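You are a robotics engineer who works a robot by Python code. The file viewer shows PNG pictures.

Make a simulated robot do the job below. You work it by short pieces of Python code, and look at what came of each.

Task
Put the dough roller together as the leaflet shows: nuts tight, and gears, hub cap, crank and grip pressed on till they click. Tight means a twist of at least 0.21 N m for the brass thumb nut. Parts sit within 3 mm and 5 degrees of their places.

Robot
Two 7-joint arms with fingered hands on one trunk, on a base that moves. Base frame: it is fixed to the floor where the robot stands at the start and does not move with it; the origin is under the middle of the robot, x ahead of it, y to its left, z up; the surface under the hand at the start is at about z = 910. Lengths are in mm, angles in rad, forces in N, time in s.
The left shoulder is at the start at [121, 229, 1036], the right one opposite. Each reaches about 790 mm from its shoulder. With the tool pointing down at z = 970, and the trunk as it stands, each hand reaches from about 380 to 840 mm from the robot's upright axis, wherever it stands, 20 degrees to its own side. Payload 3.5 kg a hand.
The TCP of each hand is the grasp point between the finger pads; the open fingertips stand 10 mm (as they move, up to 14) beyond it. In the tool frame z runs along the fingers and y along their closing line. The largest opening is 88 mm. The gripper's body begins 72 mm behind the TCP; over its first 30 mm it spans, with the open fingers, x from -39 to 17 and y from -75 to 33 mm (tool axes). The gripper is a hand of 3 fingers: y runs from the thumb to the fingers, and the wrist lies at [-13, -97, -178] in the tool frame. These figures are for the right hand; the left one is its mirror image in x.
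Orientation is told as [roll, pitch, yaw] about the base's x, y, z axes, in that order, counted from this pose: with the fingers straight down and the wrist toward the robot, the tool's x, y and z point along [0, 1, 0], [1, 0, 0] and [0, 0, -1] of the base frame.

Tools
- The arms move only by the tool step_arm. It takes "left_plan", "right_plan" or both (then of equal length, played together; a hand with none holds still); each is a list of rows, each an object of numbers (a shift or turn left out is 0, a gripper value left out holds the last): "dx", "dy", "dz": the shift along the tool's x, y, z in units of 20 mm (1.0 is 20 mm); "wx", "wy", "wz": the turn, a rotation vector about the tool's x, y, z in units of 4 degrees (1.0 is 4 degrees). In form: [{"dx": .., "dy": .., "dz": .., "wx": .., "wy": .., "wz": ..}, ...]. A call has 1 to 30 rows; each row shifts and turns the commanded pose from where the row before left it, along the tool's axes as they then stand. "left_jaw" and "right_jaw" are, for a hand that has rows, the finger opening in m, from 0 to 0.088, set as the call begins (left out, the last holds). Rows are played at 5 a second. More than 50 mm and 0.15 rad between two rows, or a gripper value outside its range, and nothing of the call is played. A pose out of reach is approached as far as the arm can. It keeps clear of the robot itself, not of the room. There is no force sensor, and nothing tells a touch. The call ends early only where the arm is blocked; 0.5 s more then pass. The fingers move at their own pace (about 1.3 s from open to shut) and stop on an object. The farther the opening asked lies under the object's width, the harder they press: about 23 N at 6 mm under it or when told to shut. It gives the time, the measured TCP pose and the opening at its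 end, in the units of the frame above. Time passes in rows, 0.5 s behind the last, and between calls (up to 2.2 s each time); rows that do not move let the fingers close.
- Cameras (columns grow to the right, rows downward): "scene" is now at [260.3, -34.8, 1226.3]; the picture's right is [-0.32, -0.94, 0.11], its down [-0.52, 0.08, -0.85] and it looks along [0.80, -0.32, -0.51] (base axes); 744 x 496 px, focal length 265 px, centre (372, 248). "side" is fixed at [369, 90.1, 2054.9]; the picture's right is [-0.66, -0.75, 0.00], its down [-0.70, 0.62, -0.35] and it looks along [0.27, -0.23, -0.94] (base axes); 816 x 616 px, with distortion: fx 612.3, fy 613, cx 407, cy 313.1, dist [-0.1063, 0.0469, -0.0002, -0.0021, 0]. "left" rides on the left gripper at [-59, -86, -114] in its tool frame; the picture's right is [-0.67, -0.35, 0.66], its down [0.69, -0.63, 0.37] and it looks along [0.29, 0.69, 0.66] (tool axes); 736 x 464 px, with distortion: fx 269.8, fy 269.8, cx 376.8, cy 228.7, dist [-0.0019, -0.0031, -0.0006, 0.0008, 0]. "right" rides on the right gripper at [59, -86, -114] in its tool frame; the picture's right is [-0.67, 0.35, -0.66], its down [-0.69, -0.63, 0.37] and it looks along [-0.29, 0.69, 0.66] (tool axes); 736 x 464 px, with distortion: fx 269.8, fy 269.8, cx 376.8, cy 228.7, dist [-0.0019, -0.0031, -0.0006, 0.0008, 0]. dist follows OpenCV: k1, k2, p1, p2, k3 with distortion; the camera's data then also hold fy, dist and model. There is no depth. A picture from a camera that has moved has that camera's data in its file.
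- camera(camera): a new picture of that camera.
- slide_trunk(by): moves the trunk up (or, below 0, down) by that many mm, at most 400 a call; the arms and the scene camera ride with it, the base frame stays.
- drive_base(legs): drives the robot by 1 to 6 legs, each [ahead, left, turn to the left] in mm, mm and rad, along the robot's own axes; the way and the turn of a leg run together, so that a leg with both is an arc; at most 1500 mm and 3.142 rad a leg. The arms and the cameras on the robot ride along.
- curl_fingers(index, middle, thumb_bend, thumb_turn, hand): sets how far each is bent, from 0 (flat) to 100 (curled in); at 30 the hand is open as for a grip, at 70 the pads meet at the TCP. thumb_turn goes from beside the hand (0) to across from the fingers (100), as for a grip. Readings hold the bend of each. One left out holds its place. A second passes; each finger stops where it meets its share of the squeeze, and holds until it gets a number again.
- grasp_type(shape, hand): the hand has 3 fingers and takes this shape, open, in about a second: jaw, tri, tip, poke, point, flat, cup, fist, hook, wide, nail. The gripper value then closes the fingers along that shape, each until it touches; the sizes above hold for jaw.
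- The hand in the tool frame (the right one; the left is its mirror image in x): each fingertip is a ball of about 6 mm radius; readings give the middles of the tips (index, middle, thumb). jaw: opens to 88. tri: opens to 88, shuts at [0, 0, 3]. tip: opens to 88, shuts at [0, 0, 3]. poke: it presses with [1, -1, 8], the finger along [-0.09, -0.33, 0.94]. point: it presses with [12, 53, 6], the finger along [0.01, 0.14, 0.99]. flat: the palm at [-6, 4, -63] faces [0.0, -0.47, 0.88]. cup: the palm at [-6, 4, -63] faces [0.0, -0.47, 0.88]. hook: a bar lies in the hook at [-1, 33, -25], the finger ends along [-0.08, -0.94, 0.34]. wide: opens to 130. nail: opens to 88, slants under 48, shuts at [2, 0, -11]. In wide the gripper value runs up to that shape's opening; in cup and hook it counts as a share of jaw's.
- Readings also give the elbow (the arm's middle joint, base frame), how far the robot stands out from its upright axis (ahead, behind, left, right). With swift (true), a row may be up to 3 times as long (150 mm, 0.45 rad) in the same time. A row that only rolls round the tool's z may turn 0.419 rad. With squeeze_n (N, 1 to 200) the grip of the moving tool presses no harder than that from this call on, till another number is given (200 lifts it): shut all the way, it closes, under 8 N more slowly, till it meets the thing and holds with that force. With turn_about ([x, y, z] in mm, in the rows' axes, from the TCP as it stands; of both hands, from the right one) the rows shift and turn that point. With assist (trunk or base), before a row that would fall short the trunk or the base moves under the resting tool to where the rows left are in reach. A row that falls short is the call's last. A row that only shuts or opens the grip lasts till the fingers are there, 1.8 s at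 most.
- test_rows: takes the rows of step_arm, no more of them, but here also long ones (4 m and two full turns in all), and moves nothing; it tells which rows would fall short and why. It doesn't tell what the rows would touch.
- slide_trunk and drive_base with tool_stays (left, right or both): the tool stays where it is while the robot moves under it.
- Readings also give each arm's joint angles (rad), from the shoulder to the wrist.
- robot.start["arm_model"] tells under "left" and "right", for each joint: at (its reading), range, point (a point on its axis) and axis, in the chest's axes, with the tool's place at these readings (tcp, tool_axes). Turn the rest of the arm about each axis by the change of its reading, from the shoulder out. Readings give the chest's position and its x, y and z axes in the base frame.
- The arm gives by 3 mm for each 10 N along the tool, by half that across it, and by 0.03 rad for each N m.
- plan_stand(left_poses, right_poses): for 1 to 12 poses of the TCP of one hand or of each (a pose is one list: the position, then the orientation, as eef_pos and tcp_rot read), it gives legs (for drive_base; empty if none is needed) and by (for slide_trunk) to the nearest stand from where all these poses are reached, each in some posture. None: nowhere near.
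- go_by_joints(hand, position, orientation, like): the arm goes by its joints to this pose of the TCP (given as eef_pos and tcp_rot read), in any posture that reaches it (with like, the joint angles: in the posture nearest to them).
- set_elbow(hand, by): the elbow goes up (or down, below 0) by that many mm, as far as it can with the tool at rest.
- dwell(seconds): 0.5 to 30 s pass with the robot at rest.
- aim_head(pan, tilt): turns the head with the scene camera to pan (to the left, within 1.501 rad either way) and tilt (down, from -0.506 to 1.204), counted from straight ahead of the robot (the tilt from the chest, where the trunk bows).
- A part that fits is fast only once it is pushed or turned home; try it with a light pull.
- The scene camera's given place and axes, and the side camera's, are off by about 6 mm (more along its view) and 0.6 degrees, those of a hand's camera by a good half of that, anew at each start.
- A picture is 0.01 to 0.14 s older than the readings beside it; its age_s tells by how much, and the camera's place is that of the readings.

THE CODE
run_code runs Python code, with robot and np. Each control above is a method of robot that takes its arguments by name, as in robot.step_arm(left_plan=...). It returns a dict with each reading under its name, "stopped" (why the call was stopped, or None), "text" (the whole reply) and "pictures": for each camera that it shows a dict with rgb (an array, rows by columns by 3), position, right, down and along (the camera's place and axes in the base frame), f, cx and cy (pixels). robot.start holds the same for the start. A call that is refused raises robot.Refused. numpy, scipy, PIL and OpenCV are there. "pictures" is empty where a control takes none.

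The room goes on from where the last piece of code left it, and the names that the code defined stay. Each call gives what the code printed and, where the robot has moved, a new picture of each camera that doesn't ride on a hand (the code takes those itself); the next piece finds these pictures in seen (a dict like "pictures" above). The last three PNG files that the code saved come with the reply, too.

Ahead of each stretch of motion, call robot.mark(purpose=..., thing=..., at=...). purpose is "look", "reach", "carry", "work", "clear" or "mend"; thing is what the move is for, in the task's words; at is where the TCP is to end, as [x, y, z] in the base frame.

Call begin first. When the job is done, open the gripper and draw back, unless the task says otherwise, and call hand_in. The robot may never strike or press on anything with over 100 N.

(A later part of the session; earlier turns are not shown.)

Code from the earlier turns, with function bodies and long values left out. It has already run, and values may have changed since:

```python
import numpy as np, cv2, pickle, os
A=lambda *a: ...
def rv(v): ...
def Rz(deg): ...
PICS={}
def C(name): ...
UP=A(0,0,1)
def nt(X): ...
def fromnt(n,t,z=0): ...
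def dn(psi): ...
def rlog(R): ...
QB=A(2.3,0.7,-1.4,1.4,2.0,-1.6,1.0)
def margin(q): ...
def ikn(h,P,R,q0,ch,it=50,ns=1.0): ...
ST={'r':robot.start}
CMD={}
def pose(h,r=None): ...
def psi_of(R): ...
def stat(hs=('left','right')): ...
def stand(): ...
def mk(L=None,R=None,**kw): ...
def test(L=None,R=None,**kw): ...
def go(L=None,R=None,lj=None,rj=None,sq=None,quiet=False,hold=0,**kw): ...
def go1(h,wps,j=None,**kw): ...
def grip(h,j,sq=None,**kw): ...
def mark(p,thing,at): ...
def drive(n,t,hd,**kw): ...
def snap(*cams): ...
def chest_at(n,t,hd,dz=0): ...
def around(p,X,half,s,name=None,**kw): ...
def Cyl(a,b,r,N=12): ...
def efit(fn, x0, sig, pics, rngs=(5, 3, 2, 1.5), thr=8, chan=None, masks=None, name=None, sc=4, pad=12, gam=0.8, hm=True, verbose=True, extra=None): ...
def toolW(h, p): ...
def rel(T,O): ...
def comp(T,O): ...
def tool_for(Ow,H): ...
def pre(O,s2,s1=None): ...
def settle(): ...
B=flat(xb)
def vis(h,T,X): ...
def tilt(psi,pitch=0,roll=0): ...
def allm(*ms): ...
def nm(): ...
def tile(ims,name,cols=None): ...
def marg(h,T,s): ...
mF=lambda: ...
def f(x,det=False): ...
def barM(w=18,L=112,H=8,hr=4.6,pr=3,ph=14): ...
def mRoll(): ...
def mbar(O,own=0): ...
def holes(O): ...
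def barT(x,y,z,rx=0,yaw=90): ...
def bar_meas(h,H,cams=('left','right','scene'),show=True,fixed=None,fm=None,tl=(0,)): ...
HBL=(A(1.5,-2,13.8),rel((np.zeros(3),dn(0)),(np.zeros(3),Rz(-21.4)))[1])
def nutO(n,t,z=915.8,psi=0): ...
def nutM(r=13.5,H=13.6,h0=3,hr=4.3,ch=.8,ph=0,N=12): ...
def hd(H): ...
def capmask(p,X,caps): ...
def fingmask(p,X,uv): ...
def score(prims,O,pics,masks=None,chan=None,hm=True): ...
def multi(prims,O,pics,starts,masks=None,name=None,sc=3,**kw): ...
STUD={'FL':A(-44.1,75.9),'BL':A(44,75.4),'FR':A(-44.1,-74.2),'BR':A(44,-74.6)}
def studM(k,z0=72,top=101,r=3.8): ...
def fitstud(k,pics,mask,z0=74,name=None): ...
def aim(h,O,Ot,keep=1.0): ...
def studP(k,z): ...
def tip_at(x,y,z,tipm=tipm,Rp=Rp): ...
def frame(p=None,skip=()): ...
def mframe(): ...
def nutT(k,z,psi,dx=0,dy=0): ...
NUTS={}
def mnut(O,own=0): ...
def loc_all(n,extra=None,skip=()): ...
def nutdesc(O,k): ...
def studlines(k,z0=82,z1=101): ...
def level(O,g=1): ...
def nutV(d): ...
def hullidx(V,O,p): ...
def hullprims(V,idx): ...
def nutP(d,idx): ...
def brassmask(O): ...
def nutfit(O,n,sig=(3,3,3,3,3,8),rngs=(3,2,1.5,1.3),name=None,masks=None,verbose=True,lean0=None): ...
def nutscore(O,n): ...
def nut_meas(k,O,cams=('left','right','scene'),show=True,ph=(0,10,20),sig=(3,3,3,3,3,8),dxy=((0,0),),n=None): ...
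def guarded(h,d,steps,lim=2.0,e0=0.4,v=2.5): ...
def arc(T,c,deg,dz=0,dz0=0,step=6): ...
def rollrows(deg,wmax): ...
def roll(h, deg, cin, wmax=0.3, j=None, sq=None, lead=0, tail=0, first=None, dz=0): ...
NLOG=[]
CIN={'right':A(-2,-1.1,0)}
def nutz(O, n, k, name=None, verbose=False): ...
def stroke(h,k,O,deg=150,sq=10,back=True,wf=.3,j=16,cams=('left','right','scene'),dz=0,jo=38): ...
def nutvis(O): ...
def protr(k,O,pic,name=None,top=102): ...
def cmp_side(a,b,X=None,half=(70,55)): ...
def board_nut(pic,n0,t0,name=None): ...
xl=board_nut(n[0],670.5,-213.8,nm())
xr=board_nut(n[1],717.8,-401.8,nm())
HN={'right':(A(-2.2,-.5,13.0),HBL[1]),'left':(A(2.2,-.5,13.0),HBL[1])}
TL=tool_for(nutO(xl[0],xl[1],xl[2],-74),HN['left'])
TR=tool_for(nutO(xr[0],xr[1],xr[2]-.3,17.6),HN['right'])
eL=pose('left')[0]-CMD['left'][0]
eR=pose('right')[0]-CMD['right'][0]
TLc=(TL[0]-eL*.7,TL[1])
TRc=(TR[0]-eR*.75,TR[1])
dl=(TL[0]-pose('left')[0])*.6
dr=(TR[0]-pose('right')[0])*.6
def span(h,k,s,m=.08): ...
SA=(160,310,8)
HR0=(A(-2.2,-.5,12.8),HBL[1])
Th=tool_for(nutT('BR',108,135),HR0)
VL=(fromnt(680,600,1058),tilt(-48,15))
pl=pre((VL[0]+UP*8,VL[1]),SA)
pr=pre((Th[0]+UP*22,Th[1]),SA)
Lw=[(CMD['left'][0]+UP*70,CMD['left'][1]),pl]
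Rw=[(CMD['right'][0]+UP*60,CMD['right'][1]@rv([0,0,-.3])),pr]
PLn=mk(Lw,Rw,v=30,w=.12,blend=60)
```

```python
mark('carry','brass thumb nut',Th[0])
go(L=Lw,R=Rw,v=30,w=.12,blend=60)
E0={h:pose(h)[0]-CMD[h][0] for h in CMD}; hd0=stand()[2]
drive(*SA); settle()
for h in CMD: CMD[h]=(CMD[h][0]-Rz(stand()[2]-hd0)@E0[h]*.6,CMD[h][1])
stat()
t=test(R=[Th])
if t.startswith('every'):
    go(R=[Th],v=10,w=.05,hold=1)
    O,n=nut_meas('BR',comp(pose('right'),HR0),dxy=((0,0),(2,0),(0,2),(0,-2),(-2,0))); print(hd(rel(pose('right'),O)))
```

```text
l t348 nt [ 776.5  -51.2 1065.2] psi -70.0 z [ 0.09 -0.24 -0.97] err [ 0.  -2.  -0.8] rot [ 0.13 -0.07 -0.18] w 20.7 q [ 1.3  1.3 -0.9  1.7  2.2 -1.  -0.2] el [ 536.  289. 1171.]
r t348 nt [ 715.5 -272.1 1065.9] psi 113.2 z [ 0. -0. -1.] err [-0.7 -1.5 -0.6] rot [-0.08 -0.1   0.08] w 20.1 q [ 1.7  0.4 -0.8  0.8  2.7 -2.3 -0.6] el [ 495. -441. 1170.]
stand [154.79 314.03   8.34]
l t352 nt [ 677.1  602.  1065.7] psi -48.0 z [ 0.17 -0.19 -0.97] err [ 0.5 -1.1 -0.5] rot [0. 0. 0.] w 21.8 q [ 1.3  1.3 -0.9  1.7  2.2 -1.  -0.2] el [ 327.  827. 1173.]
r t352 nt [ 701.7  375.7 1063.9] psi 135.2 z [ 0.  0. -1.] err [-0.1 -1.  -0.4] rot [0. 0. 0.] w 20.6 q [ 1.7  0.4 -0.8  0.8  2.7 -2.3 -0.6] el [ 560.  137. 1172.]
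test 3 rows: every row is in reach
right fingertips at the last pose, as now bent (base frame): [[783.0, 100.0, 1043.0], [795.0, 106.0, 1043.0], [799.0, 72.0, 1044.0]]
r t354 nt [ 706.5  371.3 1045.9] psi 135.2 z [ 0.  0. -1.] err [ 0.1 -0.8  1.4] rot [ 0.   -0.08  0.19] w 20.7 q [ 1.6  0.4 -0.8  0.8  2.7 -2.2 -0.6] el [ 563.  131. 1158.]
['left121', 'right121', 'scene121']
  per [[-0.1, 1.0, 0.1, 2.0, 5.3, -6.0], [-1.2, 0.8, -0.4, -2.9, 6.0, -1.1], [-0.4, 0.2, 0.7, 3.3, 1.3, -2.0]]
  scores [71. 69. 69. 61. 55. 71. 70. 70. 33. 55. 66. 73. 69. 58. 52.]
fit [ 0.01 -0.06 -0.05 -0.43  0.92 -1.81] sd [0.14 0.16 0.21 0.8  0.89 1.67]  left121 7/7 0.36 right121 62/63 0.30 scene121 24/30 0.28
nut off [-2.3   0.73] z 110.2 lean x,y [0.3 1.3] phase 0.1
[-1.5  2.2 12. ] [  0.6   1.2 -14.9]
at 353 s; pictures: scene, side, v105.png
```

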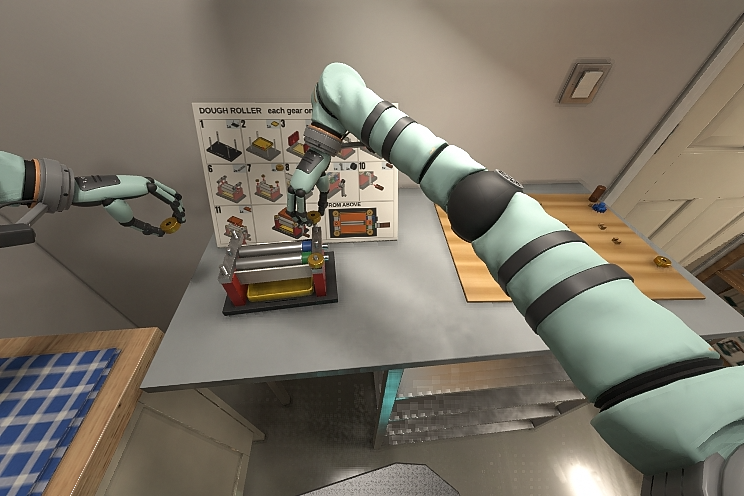

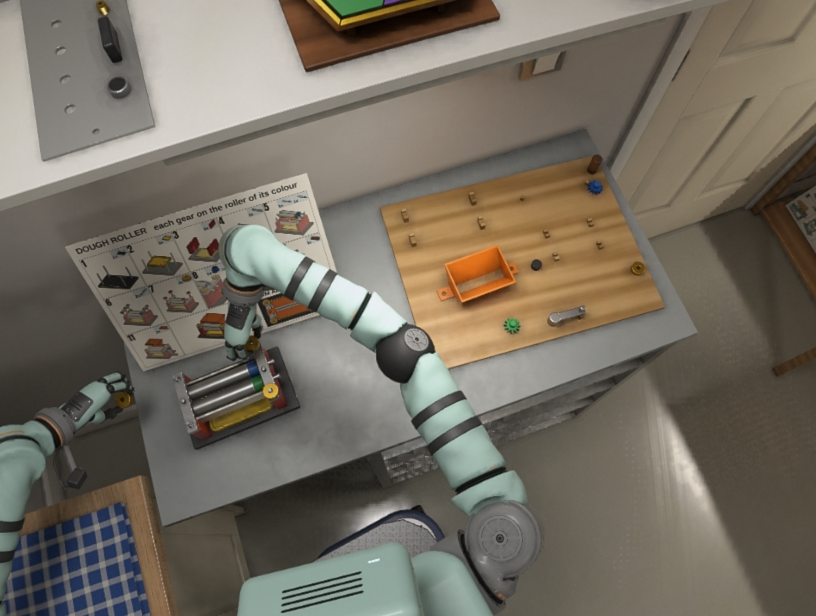

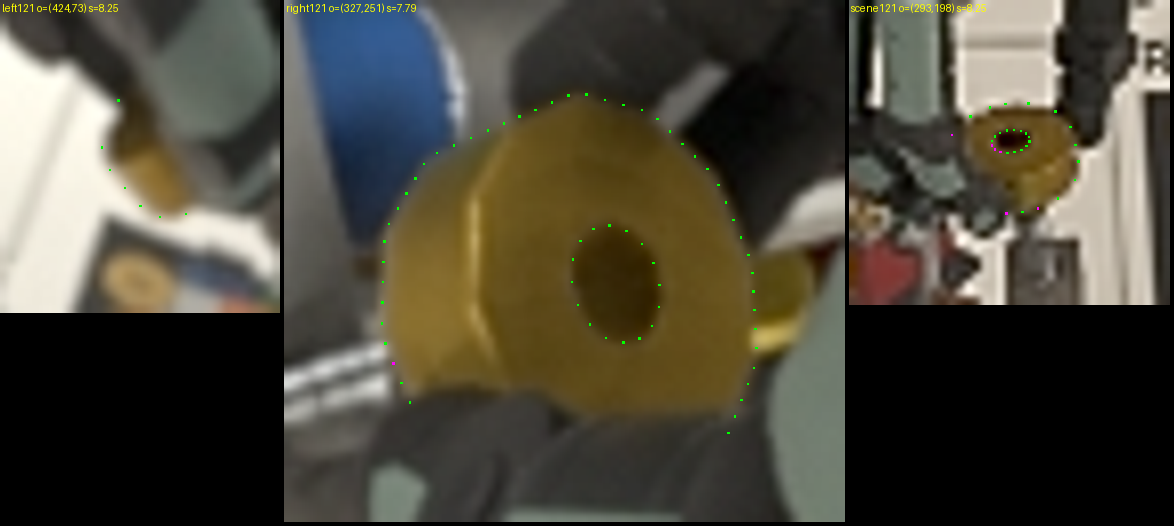

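```python
pics=['left121','right121','scene121','left116','right116','scene116','left112','scene112','right115','right110','right91','right93','left91']
loc_all(['right91','right93'],None)
mk_=allm(mframe(),mRoll(),mnut(NUTS['FR']),lambda p,X,uv:mnut(O)(p,X,uv) if p['name'].endswith('121') else np.ones(len(X),bool))
for k in('BR','BL','FL'):
    fn=lambda x,p:[([Cyl((x[0],x[1],85),(x[0],x[1],99),x[2],N=10)],*B)]
    x=efit(fn,[*STUD[k],3.8],[1,1,.3],pics,rngs=(2,1.5,1.2),masks=mk_,thr=5,name=nm() if k=='BR' else None,sc=2.5)
```

```text
per [[0.0, 0.2, -0.6, 3.7, 0.8, 1.6], [-0.2, 0.5, -0.1, 3.7, 1.2, 0.7]]
fit [ 43.61 -74.48   3.75] sd [0.06 0.06 0.04]  left121 15/20 0.25 right121 3/3 0.11 scene121 11/15 0.37 left116 20/20 0.26 right116 12/20 0.32 scene116 0/0 0.00 left112 20/20 0.21 scene112 0/0 0.00 right115 0/0 0.00 right110 2/20 0.39 right91 18/20 0.19 right93 17/20 0.16 left91 15/20 0.15
fit [43.78 75.78  3.81] sd [0.12 0.07 0.05]  left121 16/20 0.31 right121 0/0 0.00 scene121 11/20 0.29 left116 0/0 0.00 right116 0/0 0.00 scene116 10/20 0.17 left112 0/0 0.00 scene112 13/20 0.33 right115 11/20 0.44 right110 0/0 0.00 right91 8/20 0.33 right93 8/20 0.31 left91 0/0 0.00
fit [-44.25  75.94   3.71] sd [0.06 0.05 0.04]  left121 17/20 0.38 right121 13/16 0.28 scene121 16/20 0.19 left116 16/20 0.24 right116 0/0 0.00 scene116 20/20 0.20 left112 16/20 0.27 scene112 17/20 0.18 right115 17/20 0.10 right110 0/0 0.00 right91 0/20 0.00 right93 0/20 0.00 left91 17/20 0.21
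at 353 s; pictures: v106.png
```

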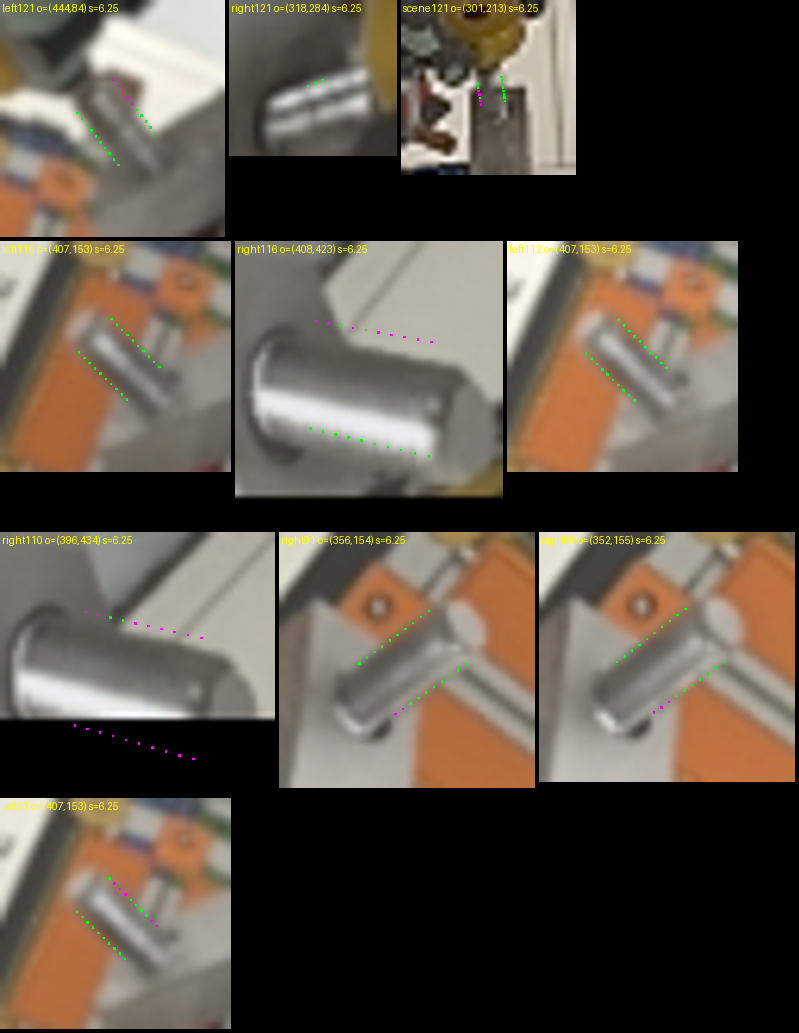

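```python
STUD['BR']=A(43.6,-74.8); STUD['BL']=A(43.8,75.7); STUD['FL']=A(-44.25,75.9)
HR=rel(pose('right'),O)
Ot=(studP('BR',103.3),level(O,.5))
T=aim('right',O,Ot,.7); print(nt(T[0]-CMD['right'][0]))
go(R=[(T[0]+UP*3,T[1]),T],v=3,w=.02,hold=1,blend=4)
O,n=nut_meas('BR',comp(pose('right'),HR),ph=(0,)); print(hd(rel(pose('right'),O)))
```

```text
[ 2.07 -1.51 -6.47]
r t355 nt [ 708.4  370.1 1039.2] psi 135.1 z [ 0.    0.01 -1.  ] err [-0.1 -0.5  1.2] rot [-0.14  0.05  0.13] w 20.7 q [ 1.6  0.4 -0.8  0.8  2.7 -2.2 -0.6] el [ 562.  132. 1152.]
['left122', 'right122', 'scene122']
  per [[0.0, 1.2, 0.1, 1.9, 4.7, -6.6], [-1.0, 1.1, 0.2, -0.7, 4.6, 1.5], [-0.4, 0.2, 0.6, 2.7, 1.5, -1.2]]
  scores [75.]
fit [ 0.04 -0.04 -0.04 -0.08 -0.02 -0.21] sd [0.14 0.16 0.2  0.79 0.82 1.56]  left122 5/7 0.26 right122 57/61 0.27 scene122 26/29 0.26
nut off [-0.03 -0.2 ] z 102.9 lean x,y [0.4 0.7] phase 29.8
[-1.4  1.9 12.6] [  0.4   1.2 -14.6]
at 355 s; pictures: scene, side, v107.png
```

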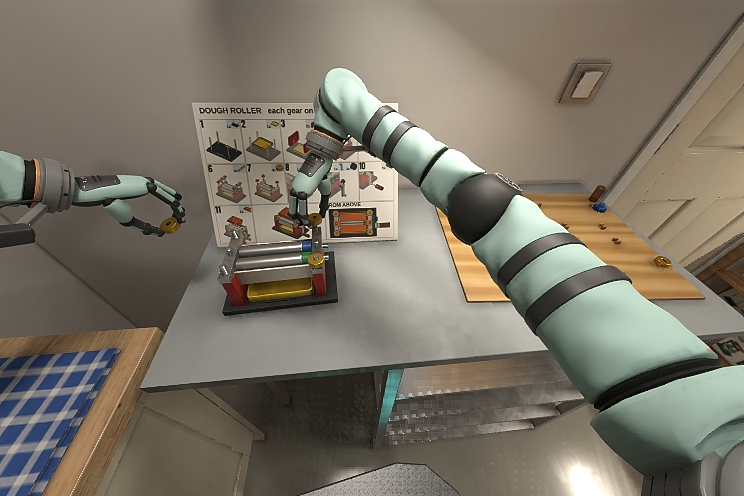

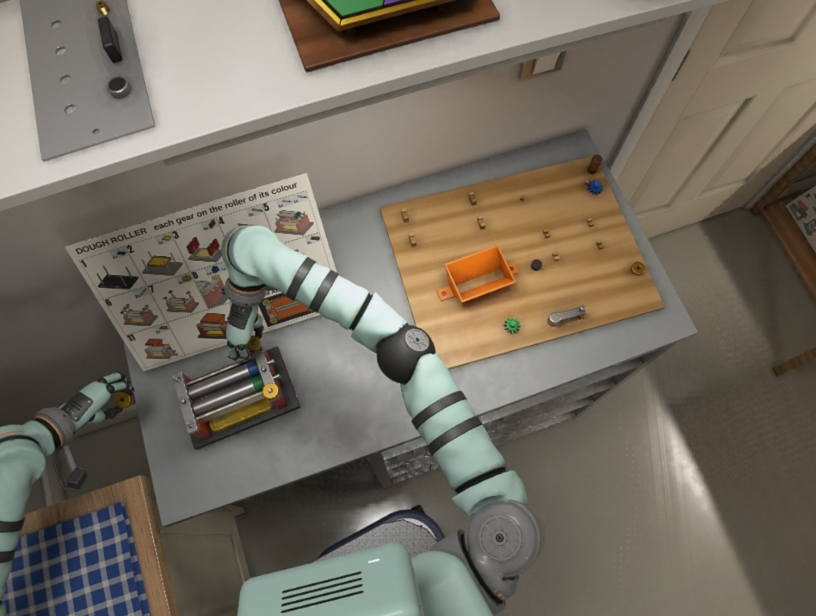

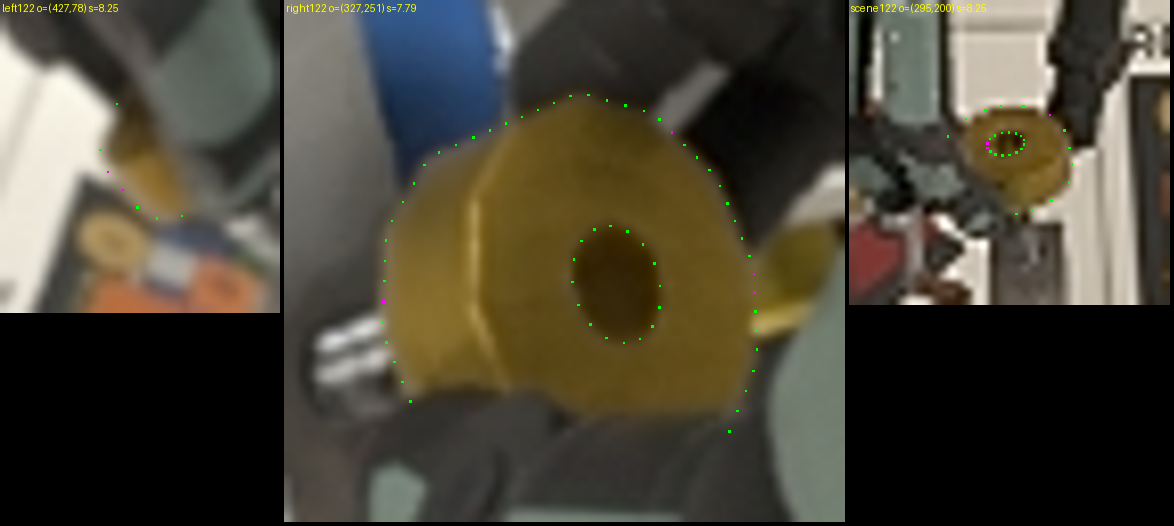

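```python
HR=rel(pose('right'),O)
c=guarded('right',-UP*6,1,lim=1.6,e0=.8)
if not c:
    P,R=CMD['right']; go(R=[(P-UP*11,R)],v=4)
O,n=nut_meas('BR',comp(pose('right'),HR),ph=(0,)); print(hd(rel(pose('right'),O)))
cin=A(*rel(pose('right'),O)[0][:2],0); P,R=CMD['right']
for a in(180,165): print(a); test(R=arc((P,R),P+R@cin,-a),w=.14,blend=0)
```

```text
step 0 nt [ 709.   369.7 1032.7] err [ 0.5 -0.9  0.7] w 20.7
r t357 nt [ 708.   370.1 1023.3] psi 135.2 z [-0.    0.01 -1.  ] err [-0.5 -0.5  2.3] rot [-0.18  0.17  0.19] w 20.8 q [ 1.6  0.4 -0.8  0.8  2.6 -2.2 -0.7] el [ 561.  132. 1144.]
['left123', 'right123', 'scene123']
  per [[0.2, 1.1, 0.1, 1.9, 5.8, -6.4], [-1.7, 0.8, 0.6, -1.6, 5.5, -3.5], [-0.5, 0.2, 0.6, 2.8, 1.2, -1.6]]
  scores [69.]
fit [-0.05  0.03  0.07 -0.29 -0.06  0.1 ] sd [0.14 0.15 0.21 0.8  0.9  1.45]  left123 6/12 0.25 right123 54/61 0.25 scene123 23/28 0.39
nut off [ 0.71 -0.01] z 87.9 lean x,y [ 0.8 -1.3] phase 29.8
[-2.4  1.2 11.7] [ -1.1  -0.1 -14.6]
180
test 25 rows: every row is in reach
right fingertips at the last pose, as now bent (base frame): [[809.0, 78.0, 1019.0], [796.0, 72.0, 1018.0], [791.0, 106.0, 1020.0]]
165
test 23 rows: every row is in reach
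right fingertips at the last pose, as now bent (base frame): [[811.0, 82.0, 1019.0], [800.0, 72.0, 1018.0], [786.0, 104.0, 1020.0]]
at 357 s; pictures: scene, side, v108.png
```

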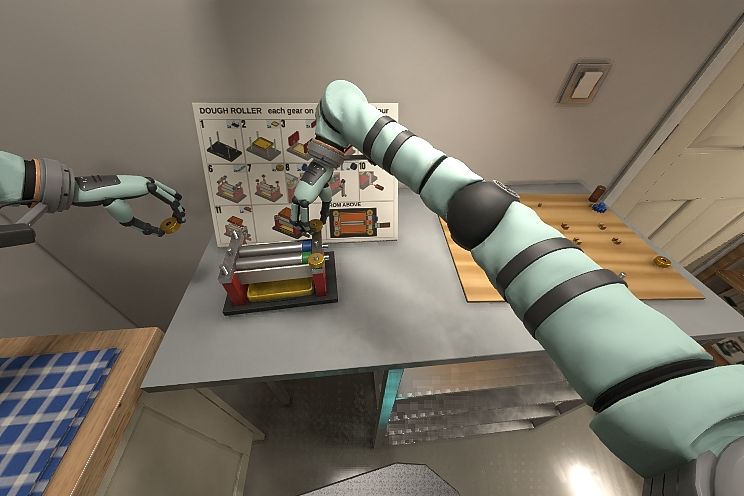

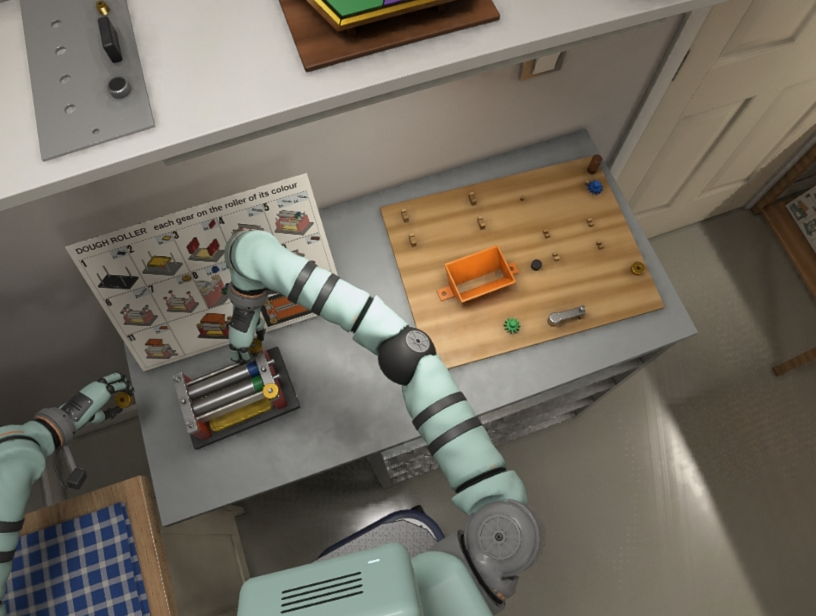

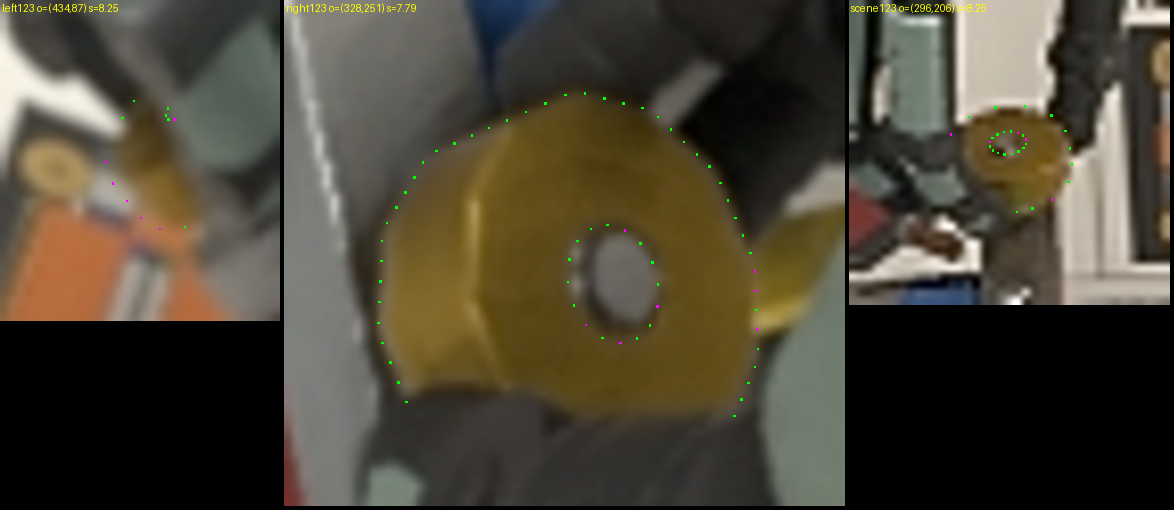

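```python
h='right'; k='BR'; CIN[h]=A(-2.2,.6,0)
mark('work','brass thumb nut',CMD[h][0]-UP*3)
roll(h,180,CIN[h],.22); ne=snap(h)
roll(h,-180,CIN[h],.4,j=38,lead=1)
n=snap('left','right','scene'); loc_all(n,mnut(O)); O=nutz((O[0]-UP*.5,O[1]),n,k); print('  ',nutdesc(O,k),'in hand',rel(pose(h),O)[0].round(1),protr(k,O,n[1],nm())); TURN=180
```

```text
r t361 nt [ 710.6  373.5 1022.8] psi -44.8 z [ 0.01  0.01 -1.  ] err [-0.2 -1.   1.7] rot [ 0.02 -0.27  0.16] w 20.8 q [ 2.   0.4 -1.6  1.3  2.1 -2.2  2.9] el [ 550.  155. 1245.]
['right124']
r t364 nt [ 708.1  370.9 1022.7] psi 135.1 z [ 0.    0.02 -1.  ] err [-0.4  0.3  1.7] rot [0.22 0.01 0.13] w 36.1 q [ 1.6  0.4 -0.8  0.8  2.6 -2.2 -0.7] el [ 562.  128. 1145.]
['left125', 'right125', 'scene125']
  per [[0.1, 1.5, 0.1, 2.0, 4.8, -6.2], [-0.9, 1.5, -1.1, 1.5, 4.3, 2.5], [-0.7, 0.3, 0.6, 2.8, 0.8, -1.3]]
   nut off [-0.05 -0.01] z 87.3 lean x,y [0. 0.] phase 1.7 in hand [-1.1  1.2 11.8] (np.float64(1.35), np.float64(1.6), 48)
at 364 s; pictures: scene, side, v109.png
```

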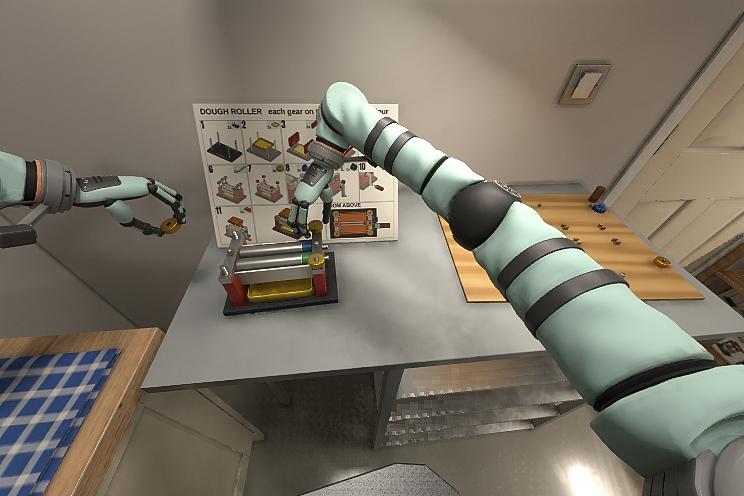

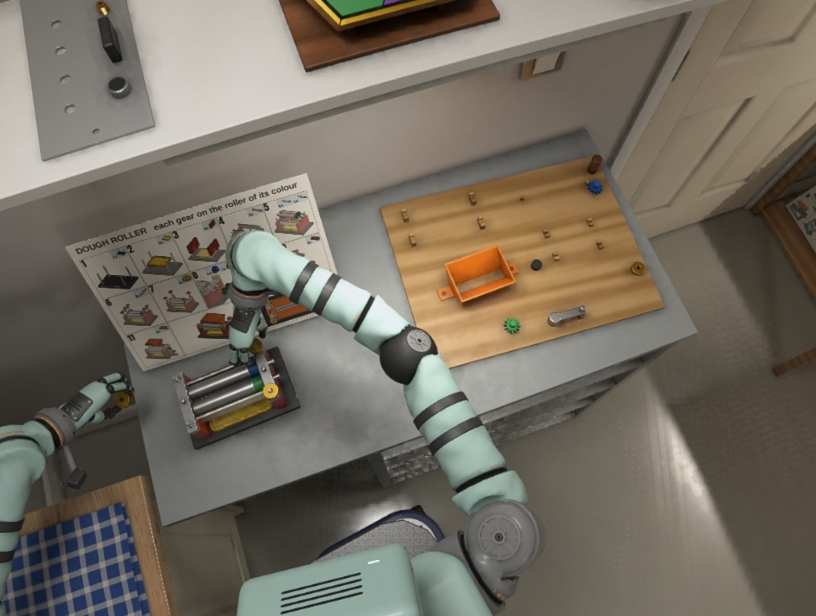

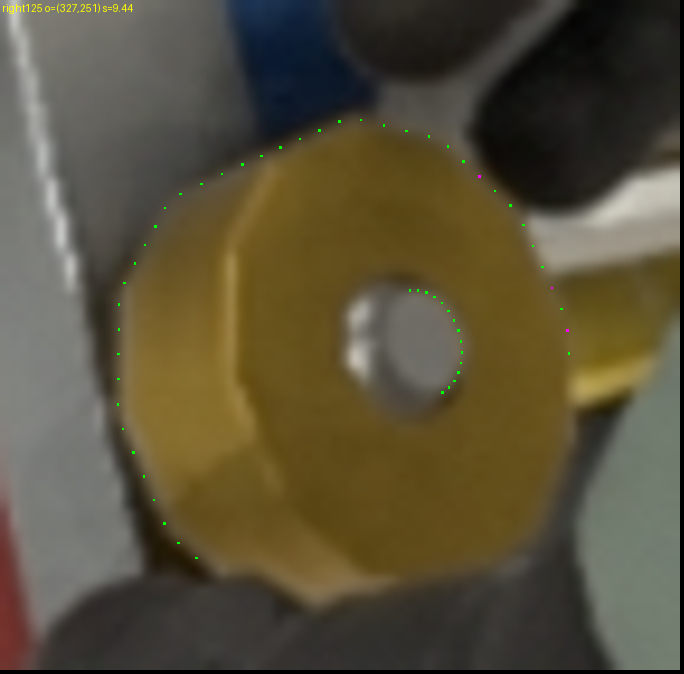

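```python
CIN[h]=A(-1.8,.6,0)
for i in range(5):
    z0=O[0][2]; O=stroke(h,k,O,deg=180,dz=-1.2 if i<2 else 0); TURN+=180
    if z0-O[0][2]<.25 or np.abs(pose(h,PICS[NLOG[-1][3][0]]['st'])[0][2]-CMD[h][0][2])>3: break
print(TURN,protr(k,O,NLOG[-1][2][1],nm()))
```

```text
r t367 nt [ 711.2  374.  1020. ] psi -44.7 z [ 0.    0.02 -1.  ] err [1.5 0.  0.1] rot [ 0.26 -0.03  0.28] w 21.1 q [ 2.   0.4 -1.6  1.3  2.1 -2.2  2.9] el [ 548.  155. 1245.]
['right126']
  tips [[5.2, 15.6, 3.2], [-10.4, 17.0, 2.6], [1.9, -16.4, 2.2]]
r t371 nt [ 708.1  370.5 1020.7] psi 135.0 z [-0.    0.02 -1.  ] err [-0.4 -0.1  0.9] rot [0.35 0.13 0.01] w 38.5 q [ 1.6  0.4 -0.8  0.8  2.6 -2.2 -0.7] el [ 564.  126. 1145.]
['left127', 'right127', 'scene127']
  per [[0.1, 1.4, 0.2, 2.0, 5.6, -6.2], [-0.3, 1.1, -1.2, -0.2, 3.6, -0.0], [-0.5, 0.4, 0.5, 2.9, 1.0, -1.6]]
   nut off [-0.16  0.01] z 86.6 lean x,y [0. 0.] phase 4.8 in hand [-1.3  1.6 10.4]
r t374 nt [ 711.9  374.4 1018.4] psi -44.8 z [ 0.    0.02 -1.  ] err [ 2.7  0.2 -0.3] rot [ 0.43 -0.03  0.22] w 20.6 q [ 2.   0.5 -1.6  1.3  2.1 -2.1  2.9] el [ 548.  155. 1244.]
['right128']
  tips [[5.3, 14.7, 3.3], [-9.7, 17.5, 2.5], [1.0, -16.8, 2.0]]
r t377 nt [ 709.1  370.8 1019.7] psi 135.0 z [-0.    0.02 -1.  ] err [0.6 0.2 1.1] rot [ 0.31  0.17 -0.04] w 37.5 q [ 1.6  0.4 -0.9  0.8  2.6 -2.2 -0.7] el [ 564.  127. 1142.]
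['left129', 'right129', 'scene129']
  per [[0.1, 1.5, 0.1, 1.7, 5.4, -6.1], [-1.2, 1.0, 0.0, 0.2, 5.1, 1.6], [-0.5, 0.3, 0.7, 2.9, 1.5, -1.3]]
   nut off [-0.07  0.03] z 86.1 lean x,y [0. 0.] phase 8.6 in hand [-0.5  2.1 10. ]
r t381 nt [ 711.3  371.1 1019.3] psi -44.7 z [ 0.    0.01 -1.  ] err [ 3.  -3.1  0.6] rot [-0.22 -0.11  0.28] w 23.0 q [ 2.   0.4 -1.6  1.3  2.1 -2.1  2.9] el [ 549.  158. 1252.]
['right130']
  tips [[5.9, 16.7, 2.8], [-8.1, 16.7, 2.9], [1.5, -17.4, 2.6]]
r t385 nt [ 709.5  369.  1019.2] psi 135.4 z [-0.    0.01 -1.  ] err [ 1.  -1.6  0.6] rot [0.18 0.13 0.36] w 37.3 q [ 1.6  0.4 -0.9  0.8  2.7 -2.2 -0.7] el [ 563.  128. 1147.]
['left131', 'right131', 'scene131']
  per [[-0.0, 1.0, 0.2, 2.1, 4.9, -6.6], [-1.7, 1.1, -0.3, -1.3, 4.7, 0.6], [-0.8, 0.2, 0.7, 2.9, 0.7, -1.9]]
   nut off [-0.17  0.28] z 85.3 lean x,y [0. 0.] phase 16.5 in hand [-1.7  3.9 10.3]
r t389 nt [ 708.3  374.7 1019. ] psi -44.6 z [ 0.    0.01 -1.  ] err [ 0.9 -0.8  0.3] rot [0.18 0.05 0.39] w 22.7 q [ 2.   0.4 -1.6  1.3  2.2 -2.1  2.9] el [ 544.  156. 1255.]
['right132']
  tips [[6.2, 18.5, 3.0], [-8.0, 18.6, 3.8], [1.3, -14.4, 0.9]]
r t393 nt [ 709.1  371.7 1021. ] psi 135.2 z [ 0.    0.01 -1.  ] err [0.6 1.1 2.4] rot [-0.06 -0.03  0.24] w 39.0 q [ 1.6  0.4 -0.9  0.8  2.7 -2.2 -0.7] el [ 564.  126. 1147.]
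['left133', 'right133', 'scene133']
  per [[0.2, 1.1, 0.1, 1.9, 5.4, -6.9], [-1.6, 2.1, -1.0, -0.3, 5.7, 1.7], [-0.7, 0.2, 0.6, 3.3, 1.0, -1.8]]
   nut off [-0.06  0.19] z 84.7 lean x,y [0. 0.] phase 19.9 in hand [-0.1  1.6 12.6]
r t397 nt [ 707.   373.4 1018.2] psi -44.8 z [ 0.01  0.02 -1.  ] err [-0.1 -1.3 -0.5] rot [ 0.22 -0.39  0.22] w 21.9 q [ 2.   0.4 -1.6  1.4  2.2 -2.1  2.9] el [ 545.  158. 1260.]
['right134']
  tips [[4.6, 19.0, 3.0], [-8.8, 17.8, 3.3], [1.7, -15.9, 1.8]]
r t400 nt [ 708.2  371.7 1019.4] psi 135.5 z [-0.    0.01 -1.  ] err [-0.3  1.1  0.8] rot [0.18 0.13 0.47] w 37.8 q [ 1.6  0.4 -0.9  0.8  2.7 -2.1 -0.7] el [ 564.  127. 1148.]
['left135', 'right135', 'scene135']
  per [[0.1, 1.3, 0.2, 2.1, 4.8, -6.3], [-1.3, 1.6, -0.8, 1.5, 4.8, 1.8], [-0.6, 0.3, 0.7, 3.0, 1.3, -1.5]]
   nut off [-0.21  0.36] z 84.0 lean x,y [0. 0.] phase 25.4 in hand [-0.6  1.1 11.7]
1080 (np.float64(3.84), np.float64(22.1), 43)
at 400 s; pictures: scene, side, v110.png
```

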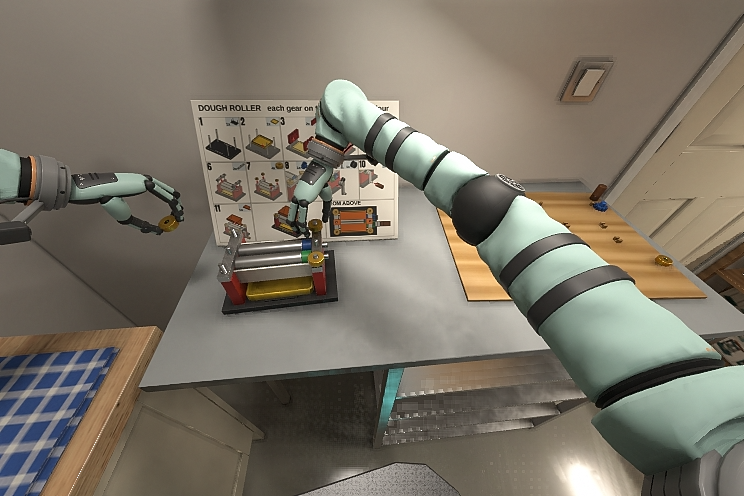

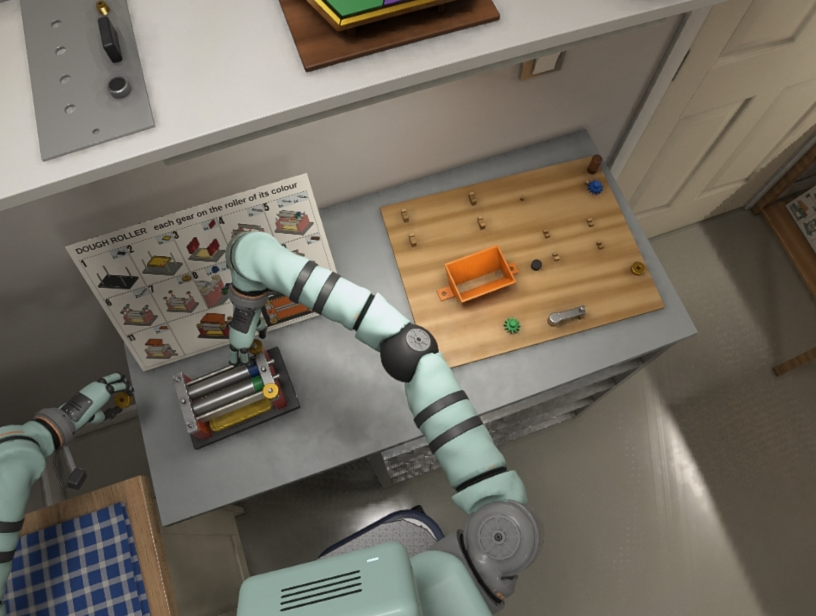

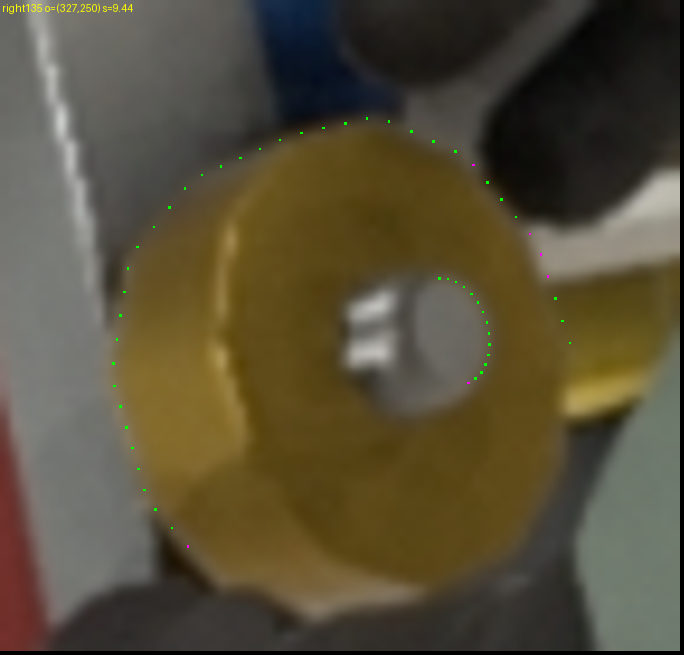

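```python
O=stroke(h,k,O,deg=180); TURN+=180; print(TURN,protr(k,O,NLOG[-1][2][1]))
def give(h):
    t=A(ST['r'][h+'_fingertips']); return t[1,1]-t[0,1]      # middle minus index: grows as the fingers roll round a fast nut
def runin(h,pieces,sq=10,j=16):
    tot=0; g0=None; sg=1 if h=='right' else -1
    for i,a in enumerate(pieces):
        roll(h,a,CIN[h],.25,j=j if i==0 else None,sq=sq if i==0 else None,lead=2 if i==0 else 0); tot+=a
        g=give(h)*sg; e=pose(h)[0]-CMD[h][0]; print('   turned',tot,'give %.1f'%g,ST['r'][h+'_fingertips'])
        if g>4.5 or np.linalg.norm(e[:2])>4.5: return tot,True
    return tot,False
tot,stalled=runin(h,[75,35,35,35]); print(tot,stalled)
```

```text
r t404 nt [ 708.4  373.9 1019.1] psi -44.8 z [ 0.01  0.01 -1.  ] err [ 1.1 -0.4  0.4] rot [ 0.06 -0.39  0.22] w 20.4 q [ 2.   0.4 -1.7  1.4  2.2 -2.1  2.9] el [ 544.  160. 1264.]
['right136']
  tips [[6.3, 17.5, 3.9], [-8.7, 17.0, 3.2], [2.4, -15.4, 1.9]]
r t407 nt [ 708.8  371.5 1020.1] psi 135.5 z [-0.01  0.01 -1.  ] err [0.3 0.9 1.5] rot [0.18 0.38 0.48] w 39.0 q [ 1.6  0.4 -0.9  0.8  2.7 -2.1 -0.7] el [ 563.  125. 1149.]
['left137', 'right137', 'scene137']
  per [[-0.1, 1.1, 0.3, 2.2, 5.1, -6.1], [-2.1, 1.0, -0.5, 0.5, 5.3, 1.9], [-0.7, 0.3, 0.7, 2.5, 1.0, -1.2]]
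   nut off [-0.18  0.47] z 83.4 lean x,y [0. 0.] phase 28.9 in hand [-0.5  1.7 13. ]
1260 (np.float64(4.5), np.float64(26.0), 44)
r t410 nt [ 706.8  371.3 1019. ] psi 60.4 z [ 0.    0.01 -1.  ] err [ 0.5 -0.1  0.4] rot [ 0.06 -0.13  0.42] w 23.8 q [ 1.5  0.8 -1.   1.6  1.8 -1.3  0.6] el [ 558.   16. 1154.]
   turned 75 give 2.0 [[4.9, 16.0, 2.7], [-9.2, 18.0, 4.2], [-0.9, -16.6, 1.9]]
r t412 nt [ 707.2  372.3 1020.7] psi 25.3 z [ 0.    0.01 -1.  ] err [ 1.2 -0.2  2.1] rot [-0.03 -0.05  0.3 ] w 24.4 q [ 1.6  0.8 -1.2  1.7  1.5 -1.5  1.5] el [ 559.   34. 1186.]
   turned 110 give 1.2 [[6.0, 16.8, 2.9], [-9.2, 18.0, 4.2], [1.3, -16.2, 1.6]]
r t413 nt [ 707.8  375.4 1019.6] psi -9.7 z [ 0.    0.01 -1.  ] err [1.4 1.9 0.9] rot [ 0.11 -0.1   0.29] w 23.3 q [ 1.8  0.6 -1.4  1.6  1.7 -1.9  2.3] el [ 559.   89. 1222.]
   turned 145 give 3.2 [[6.3, 16.5, 3.0], [-8.4, 19.7, 3.2], [2.5, -13.8, 1.9]]
r t414 nt [ 710.5  375.5 1018.9] psi -44.6 z [ 0.01  0.01 -1.  ] err [3.1 1.3 0.2] rot [ 0.18 -0.19  0.39] w 24.1 q [ 2.   0.4 -1.6  1.3  2.2 -2.1  2.9] el [ 544.  156. 1257.]
   turned 180 give 2.1 [[6.2, 17.2, 2.5], [-8.7, 19.3, 2.4], [1.5, -14.4, 2.0]]
180 False
at 414 s; pictures: scene, side
```

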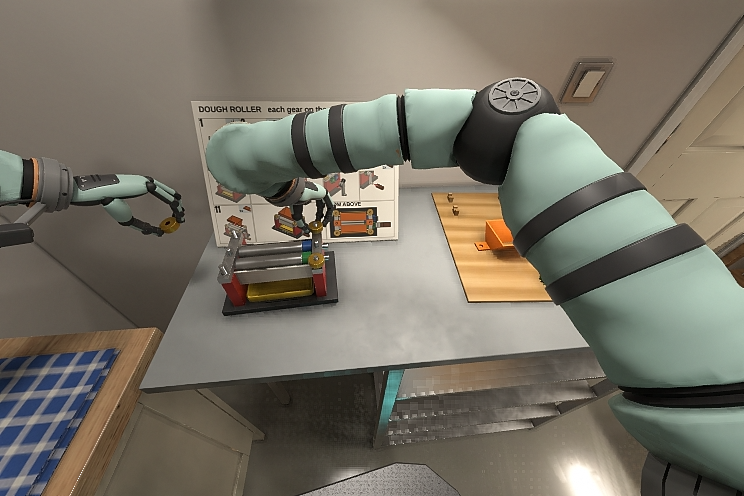

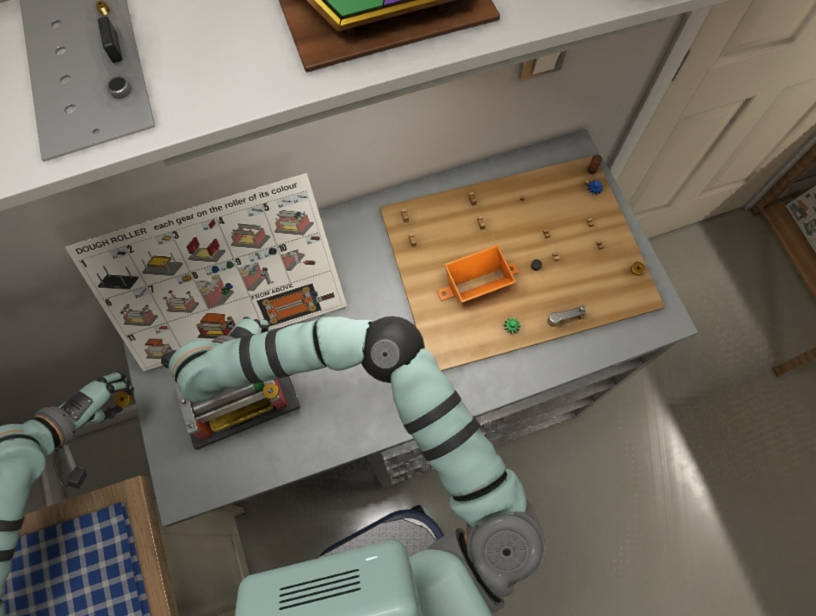

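```python
ne=snap(h)
roll(h,-155,CIN[h],.4,j=38,lead=1)
n=snap('left','right','scene'); loc_all(n,mnut(O)); O=nutz((O[0]-UP*.4,O[1]),n,k); print('  ',nutdesc(O,k),'in hand',rel(pose(h),O)[0].round(1),protr(k,O,n[1],nm()),protr(k,O,ne[0]),protr(k,O,'right136'),protr(k,O,'right134'))
```

```text
['right138']
r t417 nt [ 706.5  369.8 1019.2] psi 110.4 z [ 0.    0.02 -1.  ] err [-1.2 -0.7  0.6] rot [ 0.44 -0.11  0.43] w 38.2 q [ 1.5  0.6 -0.9  1.2  2.4 -1.7 -0.4] el [ 565.   67. 1132.]
['left139', 'right139', 'scene139']
  per [[0.0, 1.4, 0.1, 1.8, 4.6, -6.0], [-1.7, 1.0, 0.0, 1.3, 4.5, -4.5], [-0.6, 0.1, 0.6, 3.2, 1.0, -1.4]]
   nut off [1.23 0.47] z 82.9 lean x,y [0. 0.] phase 13.7 in hand [-3.7  2.1 12.7] (np.float64(5.1), np.float64(10.9), 39) (np.float64(6.16), np.float64(11.6), 34) (np.float64(5.32), np.float64(23.2), 35) (np.float64(4.67), np.float64(21.8), 36)
at 417 s; pictures: scene, side, v111.png
```

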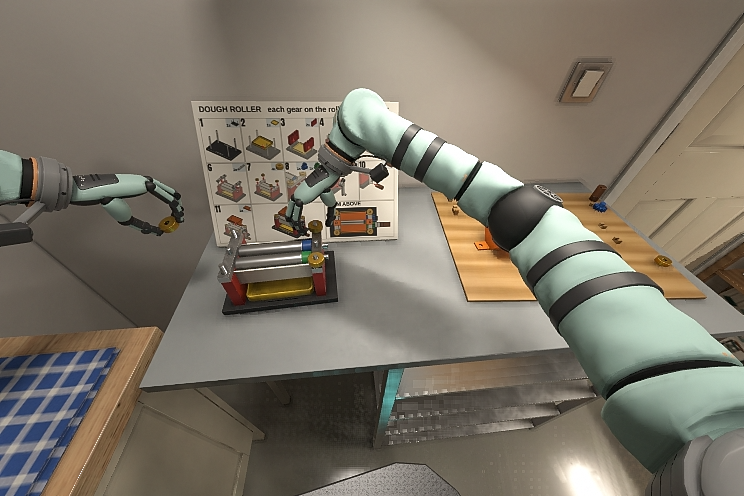

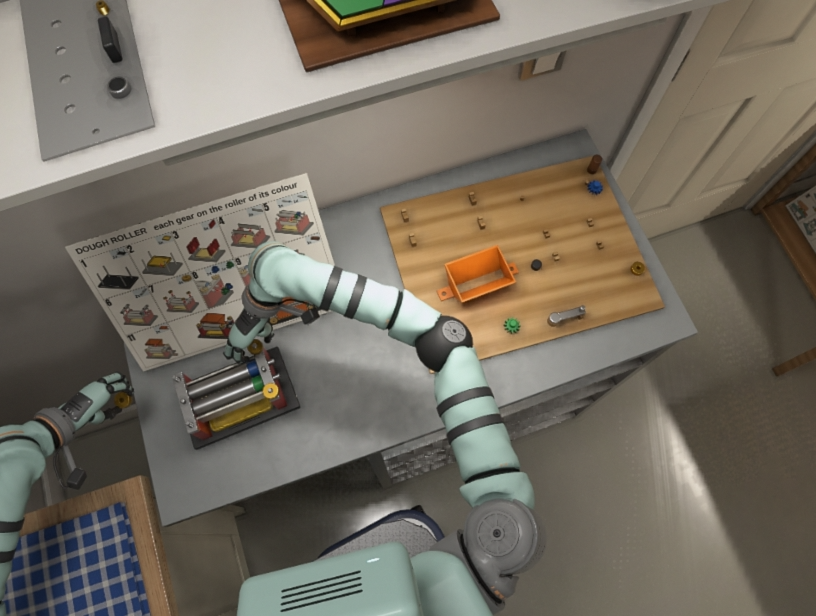

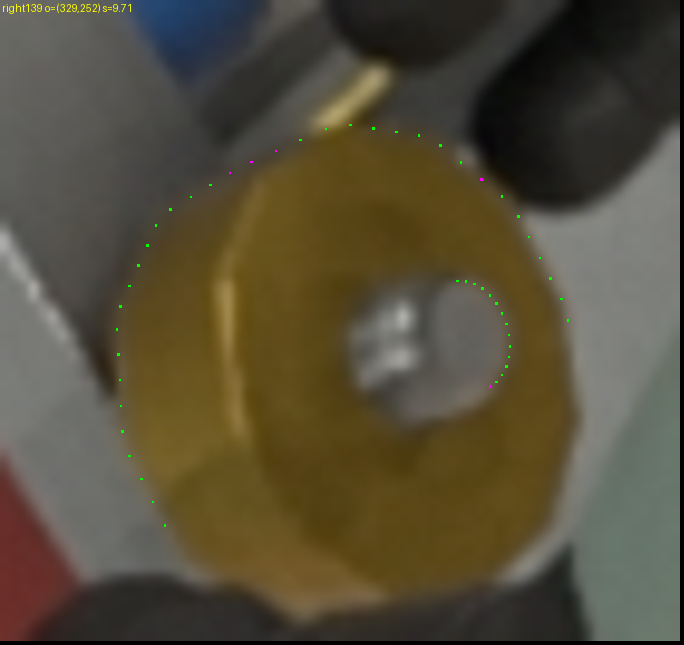

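```python
def firm(h,k,O,n,pieces=(30,12,12),zt=92.3):
    own=[q for q in n if q.startswith(h)][0]; H=rel(toolW(h,C(own)),O)[0]; print('own cam: nut in hand',H.round(1))
    sg=1 if h=='right' else -1; CIN[h]=A(-2.2*sg,-.7,0)
    P,R=CMD[h]; d=R@A(*(H-CIN[h])[:2],0)*.7+UP*(zt-(pose(h)[0]-B[0])[2])
    go1(h,[(P+d,R)],v=2.5,quiet=True)
    grip(h,8,sq=23,hold=3); e0=rlog(pose(h)[1]@CMD[h][1].T); p0=pose(h)[0]-CMD[h][0]; t0=A(ST['r'][h+'_fingertips']); print(t0.tolist())
    pics=snap(h); print(protr(k,O,pics[0]))
    for a in pieces:
        roll(h,a,CIN[h],.12); t=A(ST['r'][h+'_fingertips']); rz=np.degrees(rlog(pose(h)[1]@CMD[h][1].T)-e0)[2]; de=pose(h)[0]-CMD[h][0]-p0
        pics+=snap(h); dx=((t[0,0]+t[1,0])/2-t[2,0]-((t0[0,0]+t0[1,0])/2-t0[2,0]))
        print('   tips',t.tolist(),'wrist give %.2f deg'%rz,'side',np.linalg.norm(de[:2]).round(1),'spread %.1f'%dx,protr(k,O,pics[-1]))
        if dx>3.8 or np.linalg.norm(de[:2])>5: break
    tile([around(C(q),O[0]+UP*6,(48,45),5.5,grid=0,gam=.7) for q in pics],nm(),3)
firm(h,k,O,n)
```

```text
own cam: nut in hand [-5.6  1.3 12.5]
r t420 nt [ 708.9  372.6 1016.9] psi 110.2 z [ 0.    0.02 -1.  ] err [-0.5 -0.1  1.5] rot [ 0.34 -0.15  0.2 ] w 15.1 q [ 1.5  0.6 -0.9  1.2  2.4 -1.7 -0.4] el [ 565.   69. 1130.]
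[[9.2, 13.0, 2.8], [-9.5, 14.0, 3.3], [-0.1, -18.0, 2.8]]
['right140']
(np.float64(5.01), np.float64(9.0), 41)
r t422 nt [ 713.3  372.3 1015.8] psi 80.4 z [-0.    0.01 -1.  ] err [ 3.6 -1.5  0.3] rot [0.15 0.12 0.42] w 15.7 q [ 1.5  0.7 -1.   1.5  2.  -1.4  0.1] el [ 556.   32. 1137.]
['right141']
   tips [[0.4, 16.0, 3.6], [-9.6, 10.5, 1.8], [-2.6, -17.9, 1.8]] wrist give 0.21 deg side 4.3 spread -1.9 (np.float64(5.1), np.float64(5.9), 45)
r t423 nt [ 715.8  369.5 1014.3] psi 67.9 z [ 0.    0.01 -1.  ] err [ 5.9 -4.8 -1.2] rot [-0.07  0.04 -0.07] w 14.3 q [ 1.5  0.8 -1.   1.6  1.8 -1.3  0.4] el [ 556.   18. 1146.]
['right142']
   tips [[1.0, 15.2, 3.0], [-8.6, 9.4, 1.5], [-3.4, -15.0, 2.2]] wrist give -0.28 deg side 7.9 spread -0.3 (np.float64(5.11), np.float64(4.2), 46)
right140 origin (312, 238) s 5.5
right141 origin (309, 238) s 5.5
right142 origin (306, 231) s 5.5
at 424 s; pictures: scene, side, v112.png
```

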